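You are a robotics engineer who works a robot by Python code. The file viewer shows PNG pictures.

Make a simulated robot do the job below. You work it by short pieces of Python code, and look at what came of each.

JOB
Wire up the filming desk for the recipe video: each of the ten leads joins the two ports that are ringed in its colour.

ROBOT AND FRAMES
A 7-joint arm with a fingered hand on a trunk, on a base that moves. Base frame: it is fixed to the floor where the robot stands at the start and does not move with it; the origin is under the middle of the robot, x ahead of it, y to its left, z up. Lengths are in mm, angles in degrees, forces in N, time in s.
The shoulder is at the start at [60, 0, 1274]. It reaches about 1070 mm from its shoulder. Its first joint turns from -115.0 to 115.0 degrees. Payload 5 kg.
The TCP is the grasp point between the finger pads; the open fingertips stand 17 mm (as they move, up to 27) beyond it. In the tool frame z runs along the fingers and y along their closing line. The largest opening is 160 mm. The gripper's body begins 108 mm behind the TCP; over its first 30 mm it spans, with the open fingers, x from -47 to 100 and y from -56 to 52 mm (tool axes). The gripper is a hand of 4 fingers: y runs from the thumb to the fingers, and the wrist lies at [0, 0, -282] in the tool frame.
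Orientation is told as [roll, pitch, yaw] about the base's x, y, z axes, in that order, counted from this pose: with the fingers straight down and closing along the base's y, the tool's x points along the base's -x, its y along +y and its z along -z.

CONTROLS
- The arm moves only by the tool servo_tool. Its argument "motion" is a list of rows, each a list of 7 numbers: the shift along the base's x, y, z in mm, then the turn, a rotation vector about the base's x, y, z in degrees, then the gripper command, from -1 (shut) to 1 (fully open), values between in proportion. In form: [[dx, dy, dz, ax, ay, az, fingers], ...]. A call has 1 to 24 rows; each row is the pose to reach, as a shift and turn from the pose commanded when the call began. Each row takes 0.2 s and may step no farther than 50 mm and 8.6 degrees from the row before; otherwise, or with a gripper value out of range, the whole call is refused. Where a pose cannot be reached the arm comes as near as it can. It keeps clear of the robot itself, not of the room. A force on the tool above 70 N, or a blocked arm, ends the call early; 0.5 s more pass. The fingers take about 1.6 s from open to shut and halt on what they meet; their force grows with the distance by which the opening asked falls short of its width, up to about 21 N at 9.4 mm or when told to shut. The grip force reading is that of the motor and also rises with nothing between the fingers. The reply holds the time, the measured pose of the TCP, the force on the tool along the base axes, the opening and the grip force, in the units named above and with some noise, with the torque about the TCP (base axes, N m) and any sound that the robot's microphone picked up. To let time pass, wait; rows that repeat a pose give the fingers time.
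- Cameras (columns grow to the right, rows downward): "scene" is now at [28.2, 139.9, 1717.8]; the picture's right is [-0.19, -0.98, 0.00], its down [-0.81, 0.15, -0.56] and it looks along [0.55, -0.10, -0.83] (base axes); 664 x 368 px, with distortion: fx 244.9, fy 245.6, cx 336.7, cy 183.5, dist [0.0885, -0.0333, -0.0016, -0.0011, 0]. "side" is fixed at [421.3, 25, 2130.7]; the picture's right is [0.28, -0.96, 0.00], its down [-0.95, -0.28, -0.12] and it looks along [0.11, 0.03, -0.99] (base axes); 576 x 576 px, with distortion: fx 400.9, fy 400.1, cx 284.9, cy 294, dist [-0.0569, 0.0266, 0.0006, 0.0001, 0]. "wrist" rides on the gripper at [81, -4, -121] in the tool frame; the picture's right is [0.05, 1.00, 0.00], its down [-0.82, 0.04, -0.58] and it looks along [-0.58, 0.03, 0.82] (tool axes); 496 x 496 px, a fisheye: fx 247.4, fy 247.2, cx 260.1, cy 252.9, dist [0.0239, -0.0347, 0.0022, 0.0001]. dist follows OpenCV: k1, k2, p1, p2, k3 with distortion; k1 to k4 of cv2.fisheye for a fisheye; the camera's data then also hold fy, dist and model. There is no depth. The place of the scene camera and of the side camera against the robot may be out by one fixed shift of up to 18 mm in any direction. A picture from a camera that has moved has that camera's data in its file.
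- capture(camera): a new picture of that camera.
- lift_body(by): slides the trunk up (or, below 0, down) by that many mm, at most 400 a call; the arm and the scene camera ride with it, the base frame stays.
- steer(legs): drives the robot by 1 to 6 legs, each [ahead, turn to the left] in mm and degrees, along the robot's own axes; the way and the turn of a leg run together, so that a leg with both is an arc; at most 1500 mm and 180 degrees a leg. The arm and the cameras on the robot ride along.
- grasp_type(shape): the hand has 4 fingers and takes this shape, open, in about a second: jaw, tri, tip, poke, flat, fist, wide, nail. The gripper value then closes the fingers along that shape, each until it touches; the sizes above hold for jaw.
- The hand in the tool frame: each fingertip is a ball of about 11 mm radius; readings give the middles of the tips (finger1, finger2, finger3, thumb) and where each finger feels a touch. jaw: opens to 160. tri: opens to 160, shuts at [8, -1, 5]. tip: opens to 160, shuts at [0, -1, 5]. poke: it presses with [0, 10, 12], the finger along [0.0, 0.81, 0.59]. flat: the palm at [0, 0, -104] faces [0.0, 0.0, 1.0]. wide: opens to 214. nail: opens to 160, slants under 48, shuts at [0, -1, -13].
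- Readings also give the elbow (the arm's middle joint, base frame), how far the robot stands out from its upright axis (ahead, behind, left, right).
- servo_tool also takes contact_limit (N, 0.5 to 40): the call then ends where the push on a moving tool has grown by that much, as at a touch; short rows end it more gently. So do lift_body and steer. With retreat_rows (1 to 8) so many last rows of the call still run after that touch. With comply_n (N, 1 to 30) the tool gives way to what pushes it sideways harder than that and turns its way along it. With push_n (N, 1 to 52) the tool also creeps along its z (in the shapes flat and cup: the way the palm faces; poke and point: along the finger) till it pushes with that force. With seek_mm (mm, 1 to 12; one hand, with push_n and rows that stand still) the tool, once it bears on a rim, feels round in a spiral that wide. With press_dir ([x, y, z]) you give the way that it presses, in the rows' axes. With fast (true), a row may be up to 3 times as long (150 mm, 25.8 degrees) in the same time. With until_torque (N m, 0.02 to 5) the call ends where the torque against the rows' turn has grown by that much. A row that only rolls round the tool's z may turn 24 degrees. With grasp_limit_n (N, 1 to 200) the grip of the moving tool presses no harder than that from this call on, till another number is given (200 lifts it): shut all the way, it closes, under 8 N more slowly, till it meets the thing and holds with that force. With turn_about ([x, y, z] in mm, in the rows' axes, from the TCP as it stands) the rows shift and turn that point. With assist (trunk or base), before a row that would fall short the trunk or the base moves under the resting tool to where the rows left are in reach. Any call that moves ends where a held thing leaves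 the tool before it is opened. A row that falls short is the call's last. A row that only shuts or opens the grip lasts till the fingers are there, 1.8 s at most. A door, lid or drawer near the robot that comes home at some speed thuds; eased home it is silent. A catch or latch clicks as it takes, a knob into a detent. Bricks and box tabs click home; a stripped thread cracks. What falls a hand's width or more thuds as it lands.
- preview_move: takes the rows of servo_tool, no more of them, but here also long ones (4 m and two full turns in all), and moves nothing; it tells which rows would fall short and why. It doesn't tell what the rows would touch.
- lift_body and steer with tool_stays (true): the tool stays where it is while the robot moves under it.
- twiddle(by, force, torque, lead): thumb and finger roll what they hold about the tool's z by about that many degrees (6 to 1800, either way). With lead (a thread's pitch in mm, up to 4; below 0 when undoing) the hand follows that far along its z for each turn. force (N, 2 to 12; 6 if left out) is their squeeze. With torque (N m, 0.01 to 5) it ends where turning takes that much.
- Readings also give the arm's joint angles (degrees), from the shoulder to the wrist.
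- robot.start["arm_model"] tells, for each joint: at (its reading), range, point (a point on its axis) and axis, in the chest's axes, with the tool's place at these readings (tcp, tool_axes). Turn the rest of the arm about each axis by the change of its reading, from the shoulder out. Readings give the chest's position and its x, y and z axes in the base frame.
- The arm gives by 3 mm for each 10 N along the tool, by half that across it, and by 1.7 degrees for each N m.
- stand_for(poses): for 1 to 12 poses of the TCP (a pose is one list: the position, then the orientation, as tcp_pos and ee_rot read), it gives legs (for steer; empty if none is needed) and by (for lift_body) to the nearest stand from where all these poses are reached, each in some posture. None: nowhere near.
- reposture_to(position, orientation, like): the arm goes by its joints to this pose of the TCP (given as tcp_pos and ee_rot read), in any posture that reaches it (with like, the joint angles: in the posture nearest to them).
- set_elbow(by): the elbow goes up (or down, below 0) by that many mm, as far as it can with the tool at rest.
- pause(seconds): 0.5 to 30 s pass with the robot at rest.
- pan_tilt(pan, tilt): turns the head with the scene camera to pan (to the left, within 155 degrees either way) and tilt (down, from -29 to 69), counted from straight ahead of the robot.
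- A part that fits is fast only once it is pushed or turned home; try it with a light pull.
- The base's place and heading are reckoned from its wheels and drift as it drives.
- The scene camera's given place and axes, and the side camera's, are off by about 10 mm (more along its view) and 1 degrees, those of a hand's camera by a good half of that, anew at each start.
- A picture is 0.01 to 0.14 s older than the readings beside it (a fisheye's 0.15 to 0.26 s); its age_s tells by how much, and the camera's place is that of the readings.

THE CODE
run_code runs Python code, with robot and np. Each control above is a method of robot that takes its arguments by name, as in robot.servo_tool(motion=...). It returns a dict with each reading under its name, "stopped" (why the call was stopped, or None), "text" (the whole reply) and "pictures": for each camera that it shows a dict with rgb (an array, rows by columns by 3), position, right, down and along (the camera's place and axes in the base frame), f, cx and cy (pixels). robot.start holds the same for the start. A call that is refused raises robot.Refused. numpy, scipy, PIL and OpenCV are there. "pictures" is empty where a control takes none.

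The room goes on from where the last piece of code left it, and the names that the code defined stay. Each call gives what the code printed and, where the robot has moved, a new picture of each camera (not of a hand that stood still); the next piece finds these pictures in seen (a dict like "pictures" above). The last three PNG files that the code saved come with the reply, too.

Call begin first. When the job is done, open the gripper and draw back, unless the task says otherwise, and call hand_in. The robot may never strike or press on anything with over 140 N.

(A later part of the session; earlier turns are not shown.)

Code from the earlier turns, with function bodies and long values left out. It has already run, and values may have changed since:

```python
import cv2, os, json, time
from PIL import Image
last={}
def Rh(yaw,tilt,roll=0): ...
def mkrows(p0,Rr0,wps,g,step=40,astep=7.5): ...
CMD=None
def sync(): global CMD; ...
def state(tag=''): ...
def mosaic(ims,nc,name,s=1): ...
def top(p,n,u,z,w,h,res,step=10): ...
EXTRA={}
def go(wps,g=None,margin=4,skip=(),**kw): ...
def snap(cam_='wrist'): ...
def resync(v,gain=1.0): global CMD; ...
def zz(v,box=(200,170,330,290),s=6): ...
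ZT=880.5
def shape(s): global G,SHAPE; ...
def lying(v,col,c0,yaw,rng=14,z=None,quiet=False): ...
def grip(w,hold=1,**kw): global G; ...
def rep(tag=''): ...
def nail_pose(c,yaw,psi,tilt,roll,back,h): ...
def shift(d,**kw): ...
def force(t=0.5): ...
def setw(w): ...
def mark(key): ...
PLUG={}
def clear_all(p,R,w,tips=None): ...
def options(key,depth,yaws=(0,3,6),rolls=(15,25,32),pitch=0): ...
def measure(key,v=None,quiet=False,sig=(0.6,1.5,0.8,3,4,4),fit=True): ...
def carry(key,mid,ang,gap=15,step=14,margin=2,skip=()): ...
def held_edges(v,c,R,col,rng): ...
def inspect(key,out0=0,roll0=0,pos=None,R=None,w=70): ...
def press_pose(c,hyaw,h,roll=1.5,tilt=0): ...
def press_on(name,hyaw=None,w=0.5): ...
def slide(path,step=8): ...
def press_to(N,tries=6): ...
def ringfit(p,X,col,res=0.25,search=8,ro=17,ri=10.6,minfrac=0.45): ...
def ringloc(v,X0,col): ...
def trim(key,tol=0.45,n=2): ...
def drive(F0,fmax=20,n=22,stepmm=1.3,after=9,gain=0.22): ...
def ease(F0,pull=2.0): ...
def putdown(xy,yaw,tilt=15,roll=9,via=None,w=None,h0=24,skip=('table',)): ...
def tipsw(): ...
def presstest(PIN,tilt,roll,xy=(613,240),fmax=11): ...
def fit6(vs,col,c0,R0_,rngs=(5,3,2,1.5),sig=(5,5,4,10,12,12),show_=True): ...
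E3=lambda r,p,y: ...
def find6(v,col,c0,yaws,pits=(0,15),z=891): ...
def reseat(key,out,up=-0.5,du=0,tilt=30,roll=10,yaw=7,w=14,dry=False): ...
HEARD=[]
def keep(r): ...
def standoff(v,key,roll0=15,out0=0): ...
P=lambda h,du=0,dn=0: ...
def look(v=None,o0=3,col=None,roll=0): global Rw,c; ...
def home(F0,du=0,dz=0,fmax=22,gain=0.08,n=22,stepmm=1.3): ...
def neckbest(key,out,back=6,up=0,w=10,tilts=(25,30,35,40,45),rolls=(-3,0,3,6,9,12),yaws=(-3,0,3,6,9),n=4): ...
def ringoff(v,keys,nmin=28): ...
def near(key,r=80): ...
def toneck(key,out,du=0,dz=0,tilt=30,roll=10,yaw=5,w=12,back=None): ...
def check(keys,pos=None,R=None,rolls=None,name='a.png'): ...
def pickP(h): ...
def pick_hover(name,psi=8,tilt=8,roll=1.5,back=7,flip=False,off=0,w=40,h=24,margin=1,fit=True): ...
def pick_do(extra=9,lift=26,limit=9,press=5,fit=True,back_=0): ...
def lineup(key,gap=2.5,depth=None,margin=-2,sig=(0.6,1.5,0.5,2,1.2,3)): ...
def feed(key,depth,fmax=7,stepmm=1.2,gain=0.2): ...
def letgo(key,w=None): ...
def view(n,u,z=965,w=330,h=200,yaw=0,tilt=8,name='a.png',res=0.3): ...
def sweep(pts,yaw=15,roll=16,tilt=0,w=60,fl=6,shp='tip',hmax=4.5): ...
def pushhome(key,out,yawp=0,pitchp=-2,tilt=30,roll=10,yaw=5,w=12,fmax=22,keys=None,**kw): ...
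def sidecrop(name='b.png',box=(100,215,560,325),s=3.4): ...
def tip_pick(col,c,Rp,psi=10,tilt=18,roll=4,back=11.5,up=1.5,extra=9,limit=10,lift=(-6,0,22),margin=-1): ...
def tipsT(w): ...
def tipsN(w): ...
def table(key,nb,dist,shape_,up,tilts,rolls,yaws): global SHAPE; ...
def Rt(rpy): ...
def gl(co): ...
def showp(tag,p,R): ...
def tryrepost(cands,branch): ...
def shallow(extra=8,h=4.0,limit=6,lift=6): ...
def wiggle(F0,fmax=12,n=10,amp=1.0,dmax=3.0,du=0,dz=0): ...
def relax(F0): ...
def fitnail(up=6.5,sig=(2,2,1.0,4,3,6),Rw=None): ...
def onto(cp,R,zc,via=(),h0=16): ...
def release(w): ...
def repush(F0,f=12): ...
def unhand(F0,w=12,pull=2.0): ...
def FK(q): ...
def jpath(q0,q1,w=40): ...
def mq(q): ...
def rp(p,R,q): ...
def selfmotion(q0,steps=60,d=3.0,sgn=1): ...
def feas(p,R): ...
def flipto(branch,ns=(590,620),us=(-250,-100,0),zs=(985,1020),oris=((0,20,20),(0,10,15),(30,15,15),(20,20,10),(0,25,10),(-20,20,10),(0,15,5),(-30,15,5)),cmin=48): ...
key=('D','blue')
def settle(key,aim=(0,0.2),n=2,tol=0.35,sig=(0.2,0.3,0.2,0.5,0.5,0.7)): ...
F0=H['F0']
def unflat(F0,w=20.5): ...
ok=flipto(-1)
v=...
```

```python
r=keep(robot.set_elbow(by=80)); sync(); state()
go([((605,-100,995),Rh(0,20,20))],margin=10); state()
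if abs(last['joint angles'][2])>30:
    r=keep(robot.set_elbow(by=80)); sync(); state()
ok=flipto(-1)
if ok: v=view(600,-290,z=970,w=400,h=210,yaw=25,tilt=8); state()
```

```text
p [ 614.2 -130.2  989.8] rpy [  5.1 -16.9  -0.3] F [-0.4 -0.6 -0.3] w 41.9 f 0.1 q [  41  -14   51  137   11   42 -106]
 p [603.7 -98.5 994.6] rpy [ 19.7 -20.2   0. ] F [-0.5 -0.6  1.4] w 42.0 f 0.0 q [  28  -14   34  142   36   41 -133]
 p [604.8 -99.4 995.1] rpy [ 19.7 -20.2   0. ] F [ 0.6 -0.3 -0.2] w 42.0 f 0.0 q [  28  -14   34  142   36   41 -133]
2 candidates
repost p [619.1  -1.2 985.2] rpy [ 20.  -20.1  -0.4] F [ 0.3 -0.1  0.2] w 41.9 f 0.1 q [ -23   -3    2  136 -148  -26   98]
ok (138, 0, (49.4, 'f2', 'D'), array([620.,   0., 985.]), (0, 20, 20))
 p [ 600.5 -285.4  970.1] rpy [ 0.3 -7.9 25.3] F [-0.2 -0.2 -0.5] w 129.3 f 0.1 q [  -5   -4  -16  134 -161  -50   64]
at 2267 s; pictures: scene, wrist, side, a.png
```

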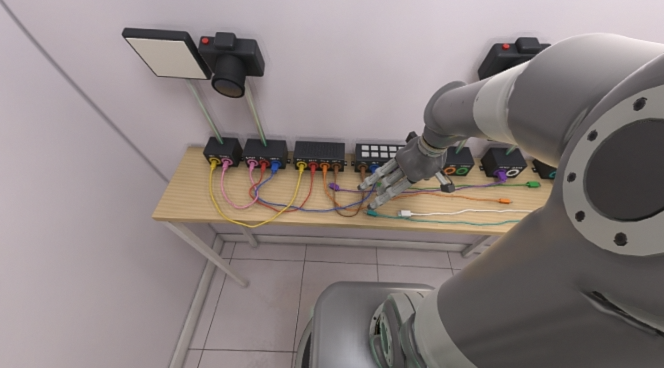

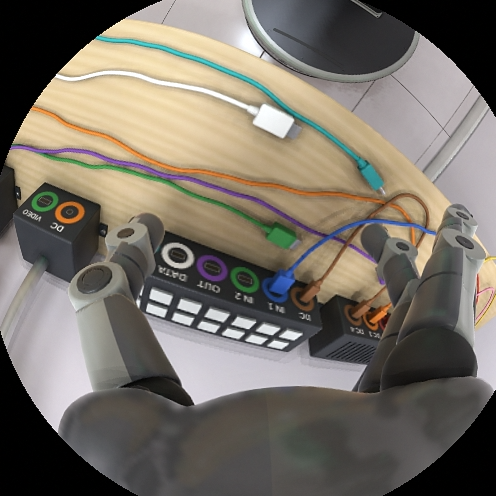

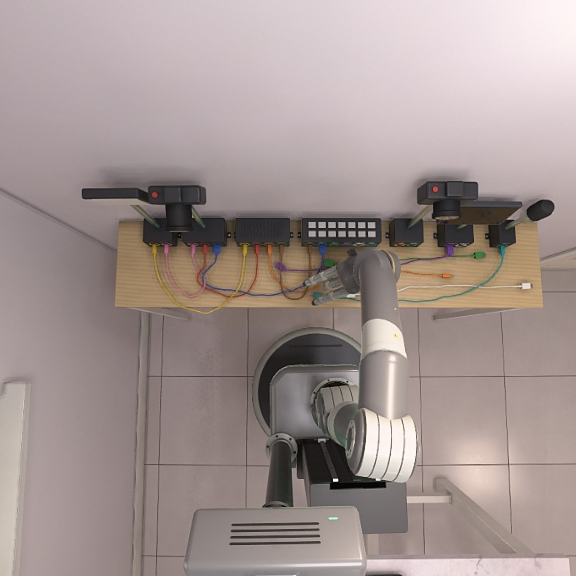

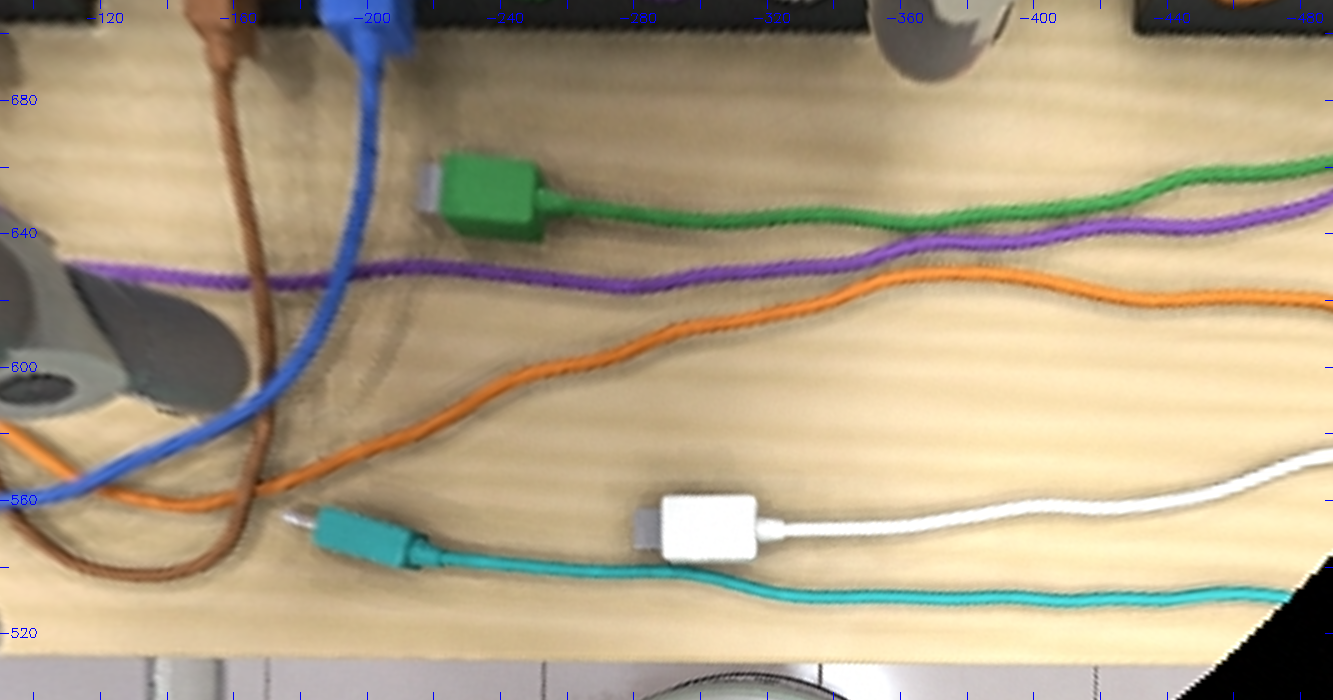

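```python
c,yaw,ov=lying(v,'green',(650,-239),88); PLUG['green L']=(c,yaw)
c,yaw,ov=lying(v,'white',(551,-304),90); PLUG['white L']=(c,yaw)
v0,v1=sweep([(613,-246),(590,-250),(572,-258),(573,-290),(574,-330),(578,-360)],yaw=70,roll=12,tilt=3,w=60,fl=5)
v=view(600,-290,z=970,w=400,h=210,yaw=25,tilt=8); state()
```

```text
green lying at [ 649.7 -239.4  886.5] yaw 84.5 cover 0.71 n 52 med 0.09
white lying at [ 551.2 -303.7  886.5] yaw 90.4 cover 0.93 n 51 med 0.49
thumb down at 2.9
   th at [7.0, -48.1, 18.3] rel [ 7.1 -5.6 14.5] world [ 612.3 -252.5  879.8]
STOP stopped in row 6: the force on the tool changed by as much as was asked; the commanded pose now lies on the row's line, as far along as the tool got []
swept p [ 536.7 -322.7  909.2] rpy [11.8 -3.1 70.5] F [0.9 0.3 1. ] w 60.2 f 0.0 q [  -1    8  -20  133 -156  -60   11]
 p [ 601.1 -288.3  970.6] rpy [ 0.4 -7.9 24.8] F [-0.1 -0.3 -0.1] w 128.7 f 0.1 q [  -5   -4  -16  134 -161  -51   64]
at 2289 s; pictures: scene, wrist, side, a.png
```

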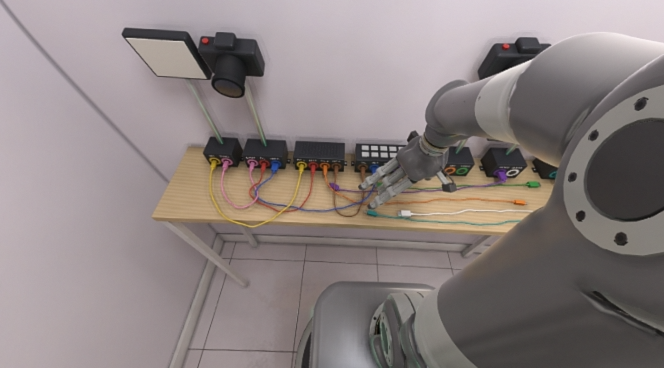

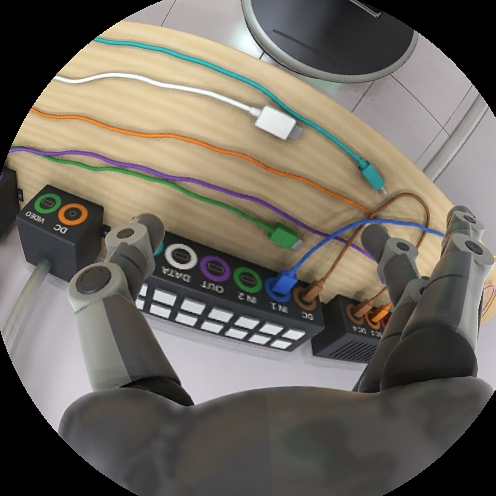

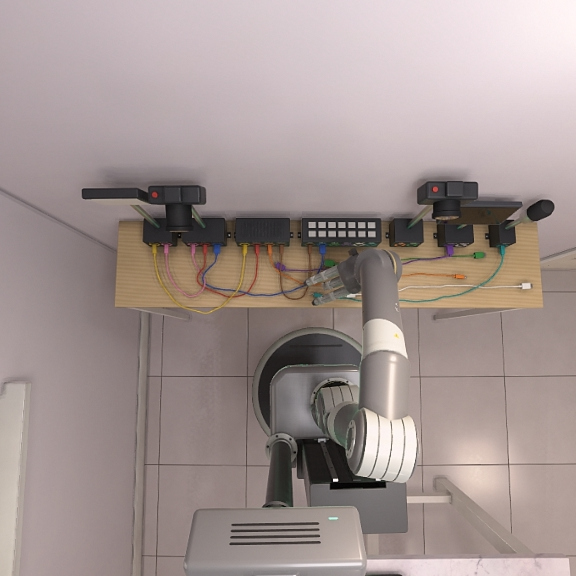

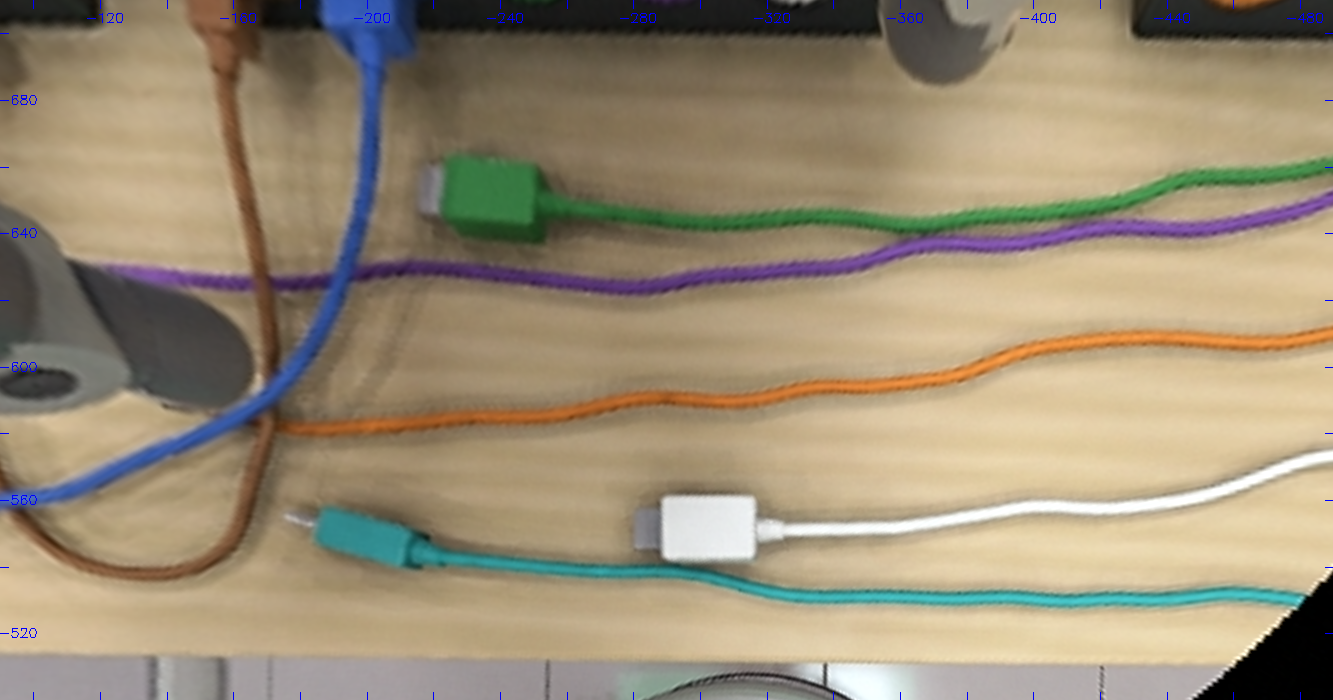

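```python
setw(60)
v=check([('C','red'),('C','orange'),('C','brown')],pos=[645,-50,962],R=Rh(10,21,8)); state()
Image.fromarray(top(v,610,-80,886,260,200,0.3,20)).save('b.png')
```

```text
('C', 'red') ring [705.5 -14.1 910.2] [704.7 -14.4 910.8] 57  red stands off 0.5 roll,pitch,yaw [12.3 -2.5  1.1] dy,dz [-0.1 -0.1] n 105
('C', 'orange') ring [705.2 -51.9 910.3] [705.3 -51.9 910.2] 58  orange stands off 1.2 roll,pitch,yaw [ 7.6 -1.6  3.9] dy,dz [-0.4 -0. ] n 111
('C', 'brown') ring [704.9 -89.6 910.3] [704.3 -89.7 910.8] 57  brown stands off 0.6 roll,pitch,yaw [13.8 -0.7  0.6] dy,dz [ 0.1 -0. ] n 108
 p [646.8 -50.6 959.6] rpy [  8.1 -21.1   9.8] F [ 0.   0.  -0.1] w 119.1 f 0.1 q [ -18    1    4  134 -164  -26  100]
at 2296 s; pictures: scene, wrist, side, a.png, b.png
```

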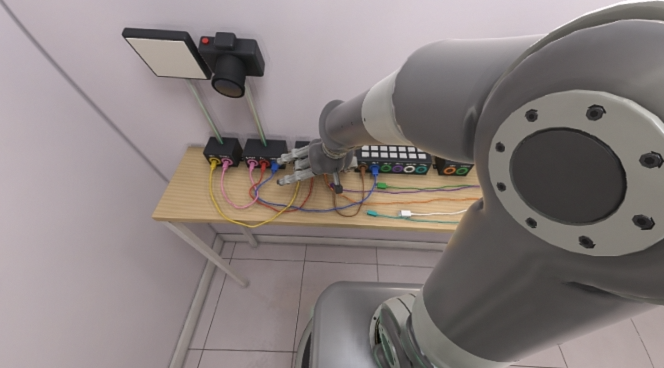

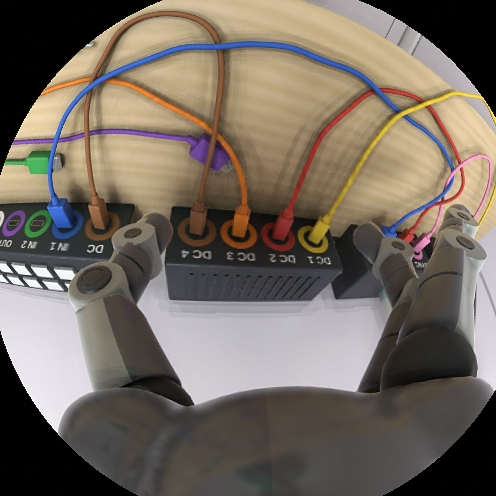

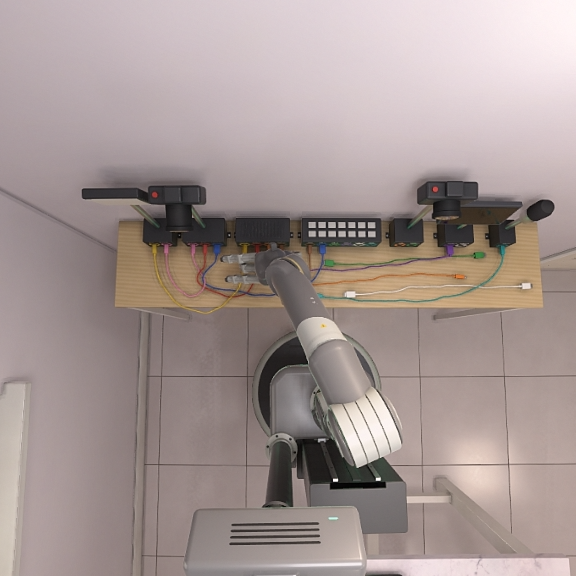

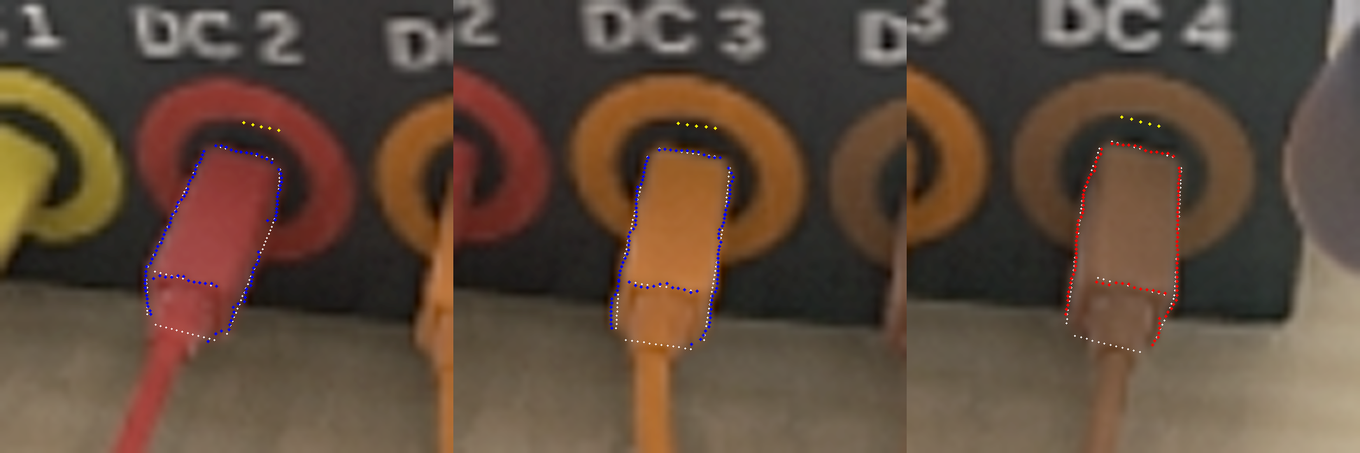

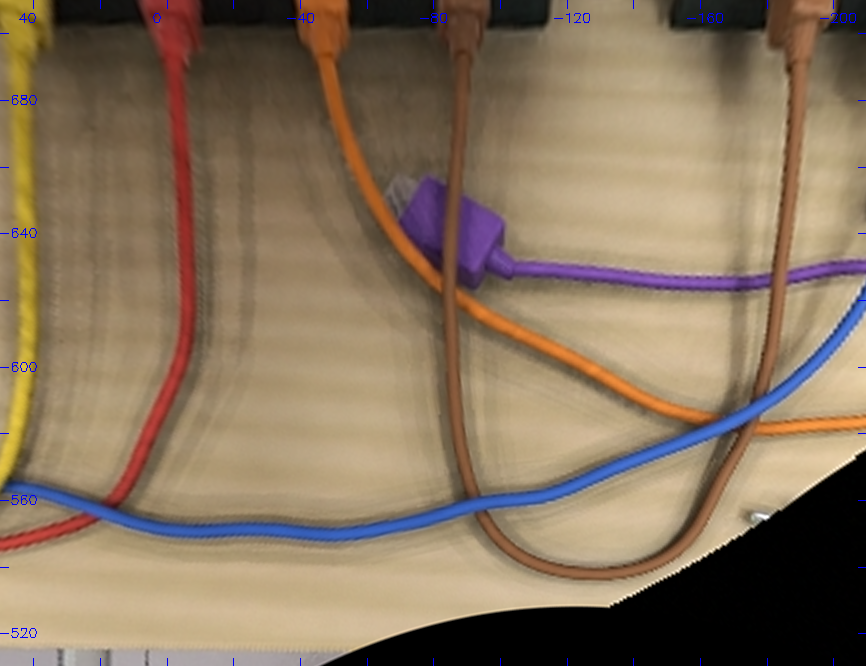

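```python
setw(60); go([((610,-150,975),Rh(35,10,10))],margin=3)
v0,v1=sweep([(634.5,-282),(619,-286),(617,-300),(619,-350),(624,-400),(628,-445)],yaw=70,roll=12,tilt=3,w=60,fl=3)
mosaic([cv2.resize(zz(x,(140,170,300,330),4),(640,640)) for x in (v0,v1)],2,'b.png')
v=view(600,-290,z=975,w=420,h=210,yaw=25,tilt=8); state()
```

```text
thumb down at 3.5
   th at [8.2, -48.6, 17.9] rel [ 8.9 -5.3 14.5] world [ 635.5 -289.5  880.8]
Traceback (most recent call last):
  File "code307", line 2, in <module>
    v0,v1=sweep([(634.5,-282),(619,-286),(617,-300),(619,-350),(624,-400),(628,-445)],yaw=70,roll=12,tilt=3,w=60,fl=3)
          ~~~~~^^^^^^^^^^^^^^^^^^^^^^^^^^^^^^^^^^^^^^^^^^^^^^^^^^^^^^^^^^^^^^^^^^^^^^^^^^^^^^^^^^^^^^^^^^^^^^^^^^^^^^^
  File "code162", line 15, in sweep
    if cl and min(cl.values())<1: raise RuntimeError(f'{cl} at {p_}')
                                  ^^^^^^^^^^^^^^^^^^^^^^^^^^^^^^^^^^^
RuntimeError: {('wrist', 'lens2'): -1.1} at [ 584.62 -372.81  909.75]
at 2306 s; pictures: scene, wrist, side
```

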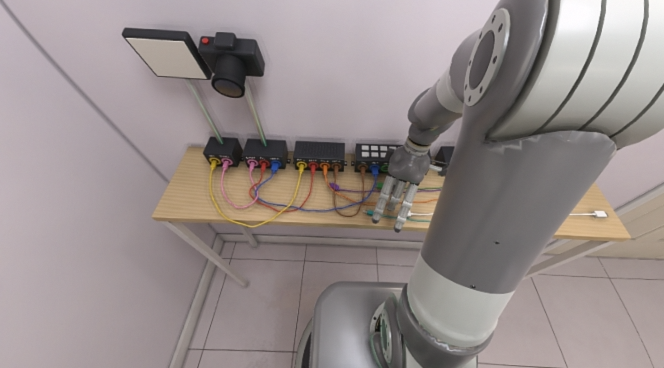

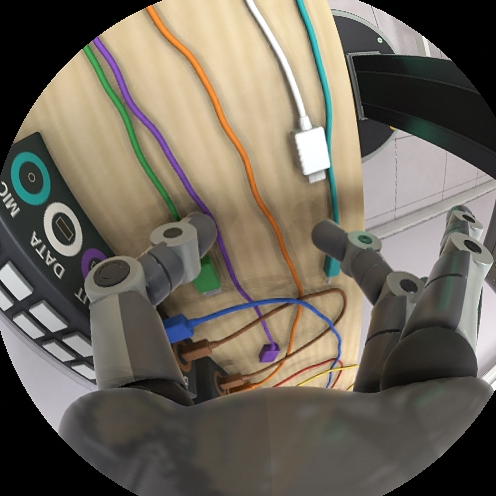

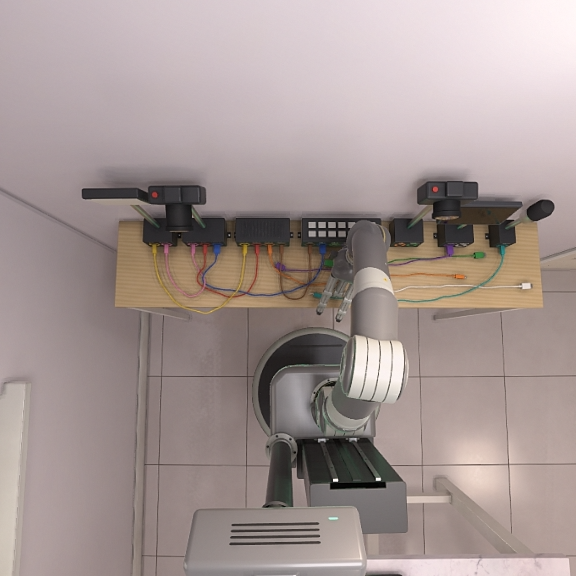

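```python
def drag(pts,fl=3,lift=True,step=5):
    TH=np.array(last['fingertips'][3]); R=CMD[1]; w=last['grip_width']; F=force(); z=CMD[0][2]+0.3+max(0,F[2])*0.3
    wp=[(np.r_[(np.array([x[0],x[1],0])-R@TH)[:2],z],R) for x in pts]; cm=12
    for p_,R_ in mkrows(*CMD,wp,0,8,3):
        cl={k:x for k,x in clear_all(p_,R_,w).items() if k[1]!='table'}
        if cl and min(cl.values())<3: raise RuntimeError(f'{cl} at {p_}')
    r=go(wp,step=step,margin=None,contact_limit=fl); v1=snap(); rep('dragged')
    if lift: go([(CMD[0]+[0,0,35],R)],step=8,margin=None,check=False)
    return v1
v0=snap(); v1=drag([(618,-286),(614,-300),(614,-365)],lift=False)
mosaic([cv2.resize(zz(x,(140,170,340,370),3),(600,600)) for x in (v0,v1)],2,'b.png')
```

```text
STOP stopped in row 20: the force on the tool changed by as much as was asked; the commanded pose now lies on the row's line, as far along as the tool got []
dragged p [ 576.8 -340.6  908.5] rpy [12. -3. 70.] F [ 0.3 -0.3  0.8] w 59.8 f 0.1 q [   5   14  -15  125 -155  -63   12]
   tips [[29.9, 125.2, -15.2], [1.0, 40.4, 6.7], [-29.9, 124.6, -14.5], [-0.2, -43.0, 3.5]]
   th at [7.5, -49.7, 17.9] rel [ 7.7 -6.7 14.4] world [ 616.9 -361.6  880.3]
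at 2312 s; pictures: scene, wrist, side, b.png
```

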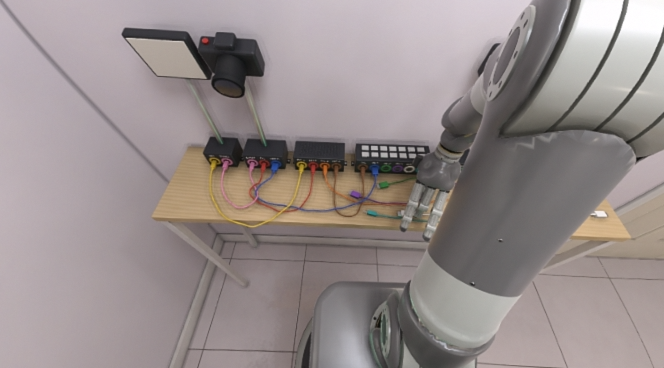

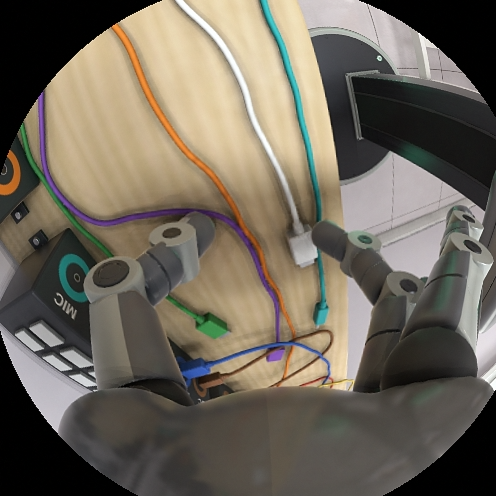

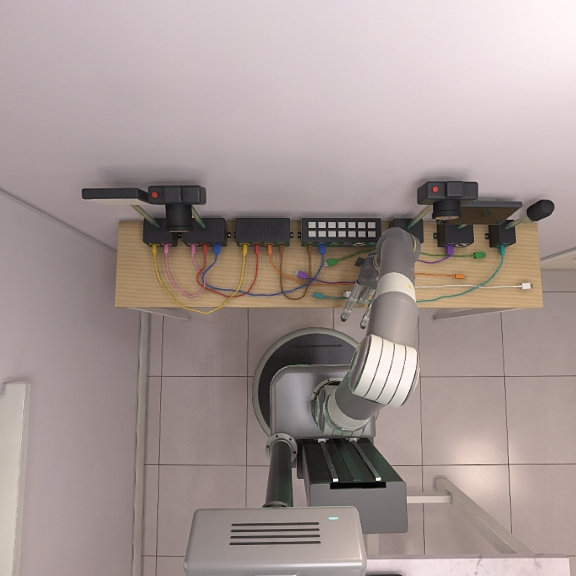

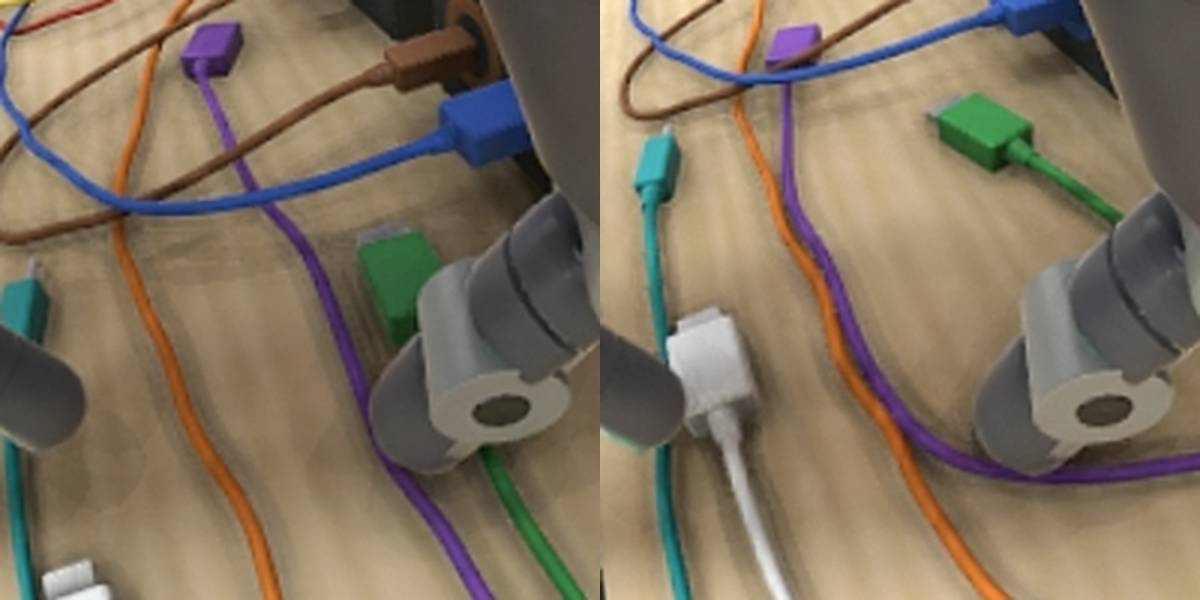

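```python
go([(CMD[0]+[0,3,6],CMD[1]),(CMD[0]+[0,6,40],CMD[1])],step=6,margin=None,check=False); v=snap(); resync(v,.7)
v=view(600,-300,z=985,w=440,h=210,yaw=25,tilt=8); state()
```

```text
p [ 602.1 -299.8  985.2] rpy [-0.2 -8.3 24.9] F [ 0.  -0.1 -0.1] w 129.8 f 0.0 q [   0   -5  -13  133 -161  -53   64]
at 2319 s; pictures: scene, wrist, side, a.png
```

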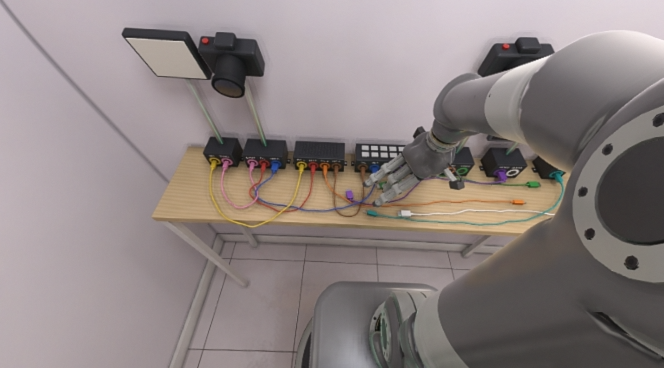

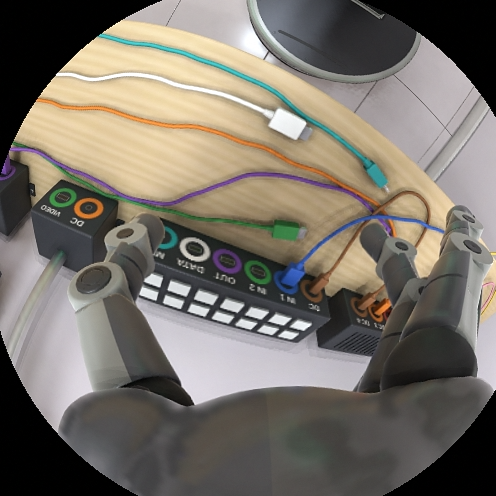

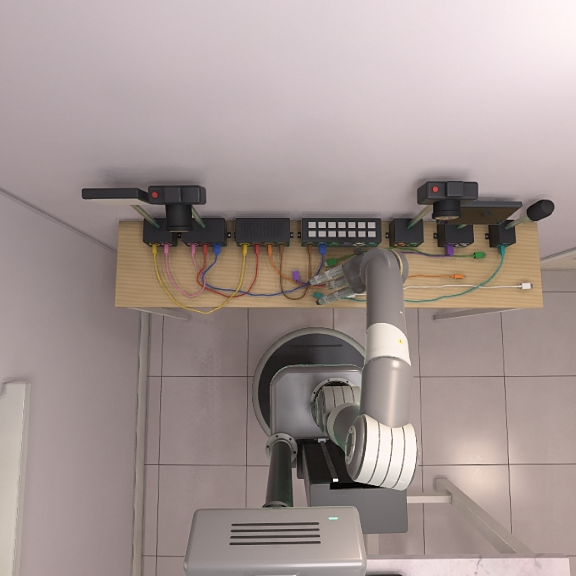

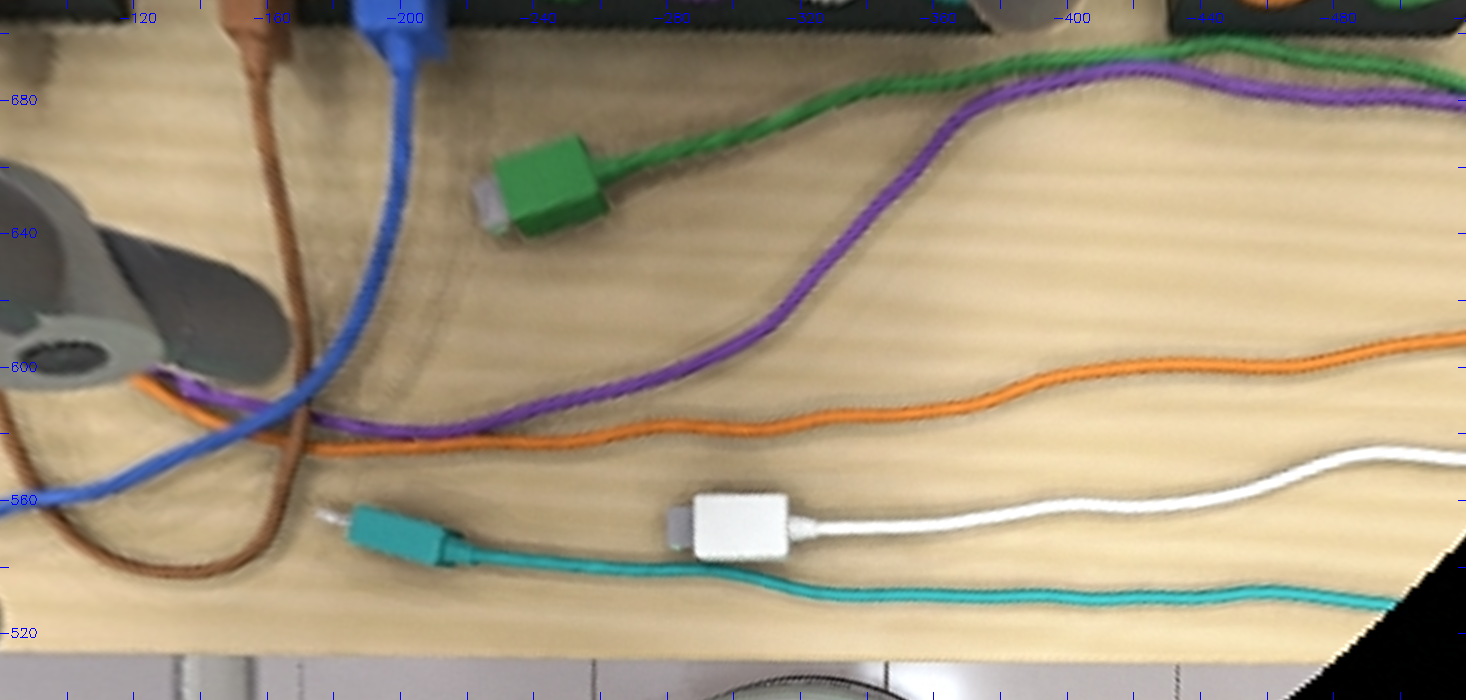

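```python
c,yaw,ov=lying(v,'green',(652,-246),108); PLUG['green L']=(c,yaw)
EXTRA.pop('loosepurple',None)
EXTRA['archblue']=([600,-219,880],[670,-195,912]); EXTRA['archbrown']=([590,-181,880],[670,-165,912])
res=[]
for w in (30,60,100):
  tips=np.array([[30,124,-15],[0,w/2+10.5,6.5],[-30,124,-15],[0,-w/2-12.5,4.]]); TH=tips[3]
  for yaw_ in (10,20,30,40,50):
    for roll in (6,12,18,24):
      for tilt in (3,10,18,26):
        R=Rh(yaw_,tilt,roll); p=np.array([679,-258,ZT+16])-R@TH
        cl={k:x for k,x in clear_all(p,R,w,tips=tips).items() if k!=('th','table')}
        res.append((min(cl.values()) if cl else 12,w,yaw_,roll,tilt,list(cl.items())[:3]))
res.sort(key=lambda r:-r[0])
for r in res[:12]: print(r)
```

```text
green lying at [ 653.2 -246.8  886.5] yaw 106.9 cover 0.71 n 51 med 0.15
(12, 100, 10, 6, 10, [])
(12, 100, 10, 6, 18, [])
(12, 100, 10, 6, 26, [])
(12.0, 100, 10, 12, 10, [(('th', 'D'), 12.0)])
(12, 100, 10, 12, 18, [])
(12, 100, 10, 12, 26, [])
(12, 100, 10, 18, 18, [])
(12, 100, 10, 18, 26, [])
(12, 100, 10, 24, 18, [])
(12, 100, 10, 24, 26, [])
(11.1, 100, 20, 6, 18, [(('f2', 'archbrown'), 11.1)])
(11.1, 100, 20, 24, 26, [(('th', 'D'), 11.1)])
at 2319 s; pictures: none, as the robot has not moved
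```

```python
v0,v1=sweep([(681,-255),(660,-257),(636,-259)],yaw=10,roll=12,tilt=10,w=100,fl=4,hmax=6.5)
mosaic([cv2.resize(zz(x,(100,160,300,360),3),(600,600)) for x in (v0,v1)],2,'b.png')
v=view(600,-280,z=972,w=360,h=210,yaw=25,tilt=8); state()
```

```text
thumb down at 1.5
   th at [8.4, -70.0, 17.2] rel [ 8.3 -7.6 13. ] world [ 675.8 -262.9  879.7]
swept p [ 622.9 -200.7  912.5] rpy [12.2 -9.7  9.8] F [-0.1 -0.3  0.5] w 99.0 f 0.0 q [  -3    6   -8  135 -143  -41   64]
 p [ 602.4 -280.   972.1] rpy [ 0.2 -7.8 24.8] F [-0.1  0.   0.2] w 128.6 f 0.2 q [  -1   -4  -11  134 -161  -51   66]
at 2335 s; pictures: scene, wrist, side, b.png, a.png
```

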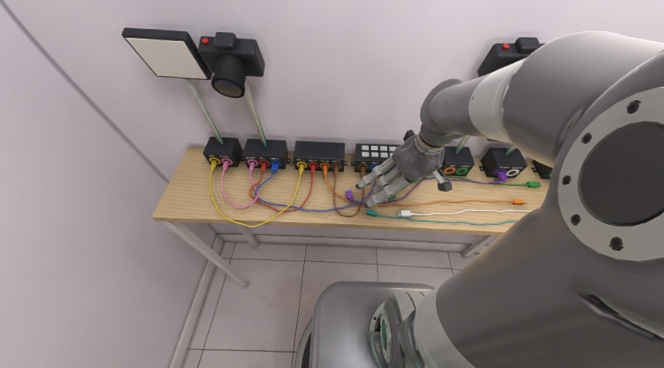

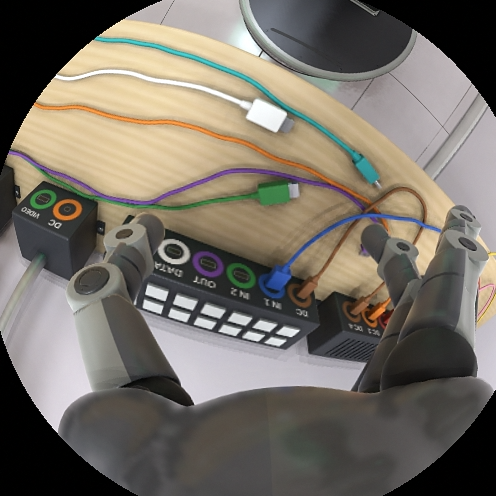

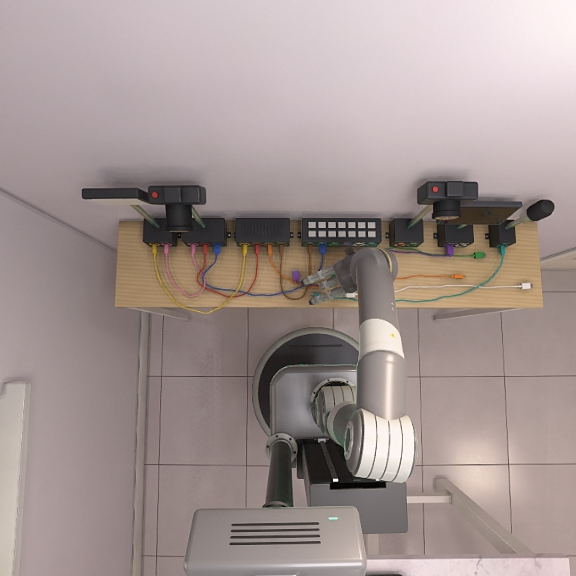

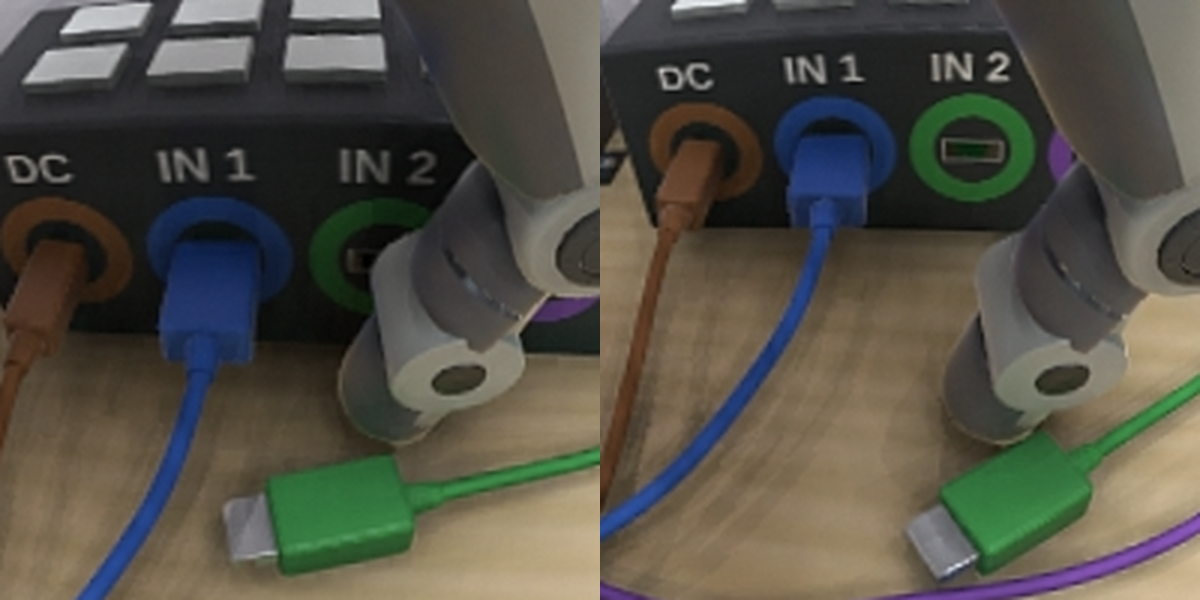

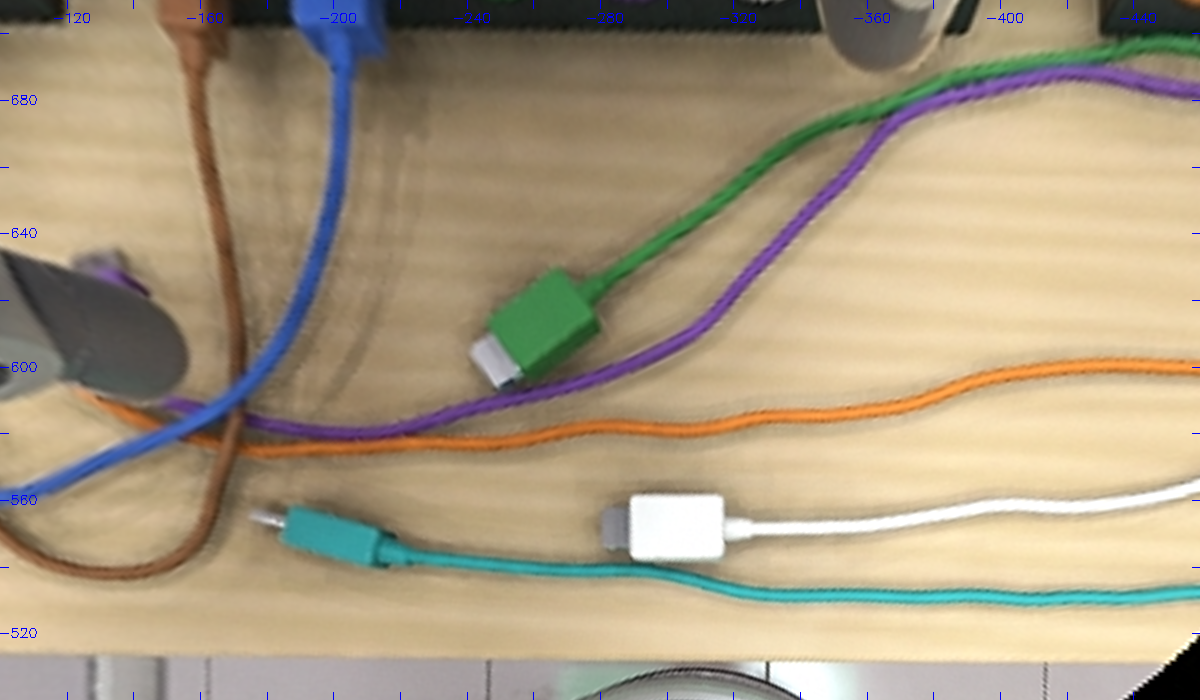

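```python
c,yaw,ov=lying(v,'green',(614,-264),128); PLUG['green L']=(c,yaw)
setw(60); shape('nail')
for cc,yy in (((624,-243),100),((624,-245),110),((620,-240),105)):
    p,R=nail_pose(np.r_[cc,886.5],yy,0,3,1.5,6,0); print(cc,yy,{k:x for k,x in clear_all(p,R,26).items() if k[1]!='table'})
v,ov=pick_hover('green L',psi=-4,tilt=3,roll=1.5,back=3,w=36)
Image.fromarray(ov).save('a.png')
```

```text
green lying at [ 612.  -263.9  886.5] yaw 127.3 cover 0.76 n 56 med 0.16
(624, -243) 100 {('th', 'D'): -5.4, ('th', 'pDblue'): 2.6}
(624, -245) 110 {('th', 'pDblue'): -5.7, ('th', 'D'): -3.6, ('th', 'rDblue'): 1.1}
(620, -240) 105 {('th', 'pDblue'): -5.5, ('th', 'D'): -0.8, ('th', 'rDblue'): 0.3}
green lying at [ 611.6 -265.   886.5] yaw 128.1 cover 0.77 n 52 med 0.24
hover p [ 611.8 -266.9  904.7] rpy [  1.6  -3.2 123.4] F [0.2 0.  0.2] w 35.9 f 0.0 q [  -5   11  -11  129 -161  -51  -29]
{('th', 'pDblue'): -1.6, ('th', 'rDblue'): 2.6, ('th', 'archblue'): 2.9}
at 2346 s; pictures: scene, wrist, side, a.png
```

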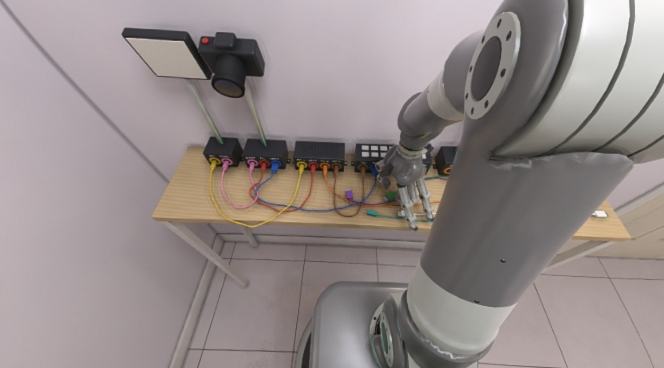

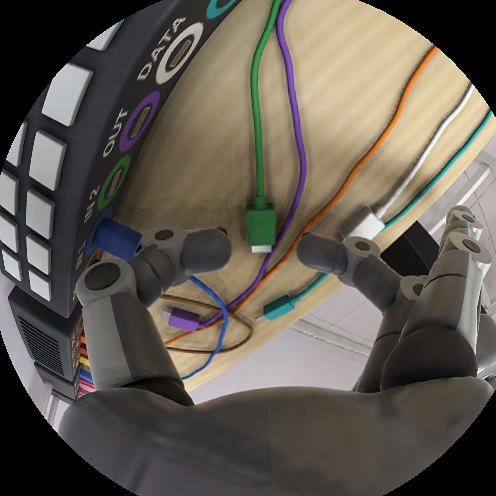

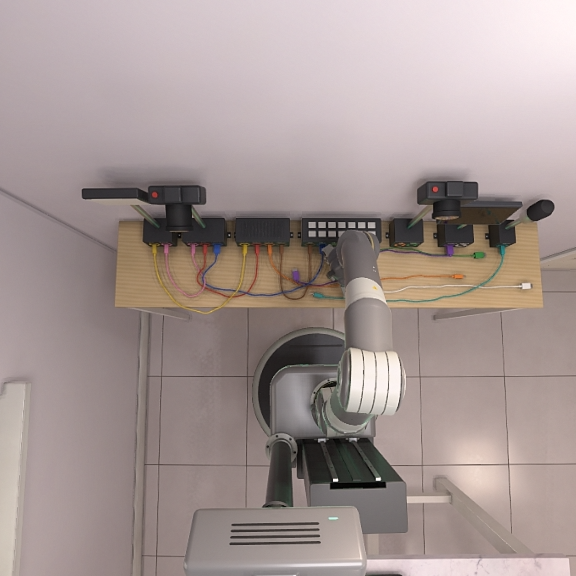

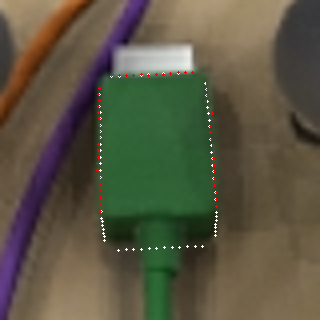

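```python
go([((600,-290,965),Rh(85,3,6))],margin=2)
v0,v1=sweep([(634,-315),(610,-316),(578,-308)],yaw=70,roll=12,tilt=3,w=60,fl=4)
v=view(600,-280,z=972,w=360,h=210,yaw=25,tilt=8); state()
```

```text
thumb down at 2.5
   th at [8.2, -48.2, 18.0] rel [ 8.4 -5.6 13.9] world [ 632.9 -322.6  880.3]
swept p [ 541.1 -296.1  909.5] rpy [11.9 -3.1 69.8] F [0.1 0.4 0.5] w 59.8 f 0.1 q [  -4    8  -20  133 -155  -60   15]
 p [ 600.7 -279.8  971.1] rpy [-0.3 -8.2 25.2] F [-0.2  0.2  0. ] w 131.8 f 0.1 q [  -6   -4  -16  134 -162  -50   66]
at 2366 s; pictures: scene, wrist, side, a.png
```

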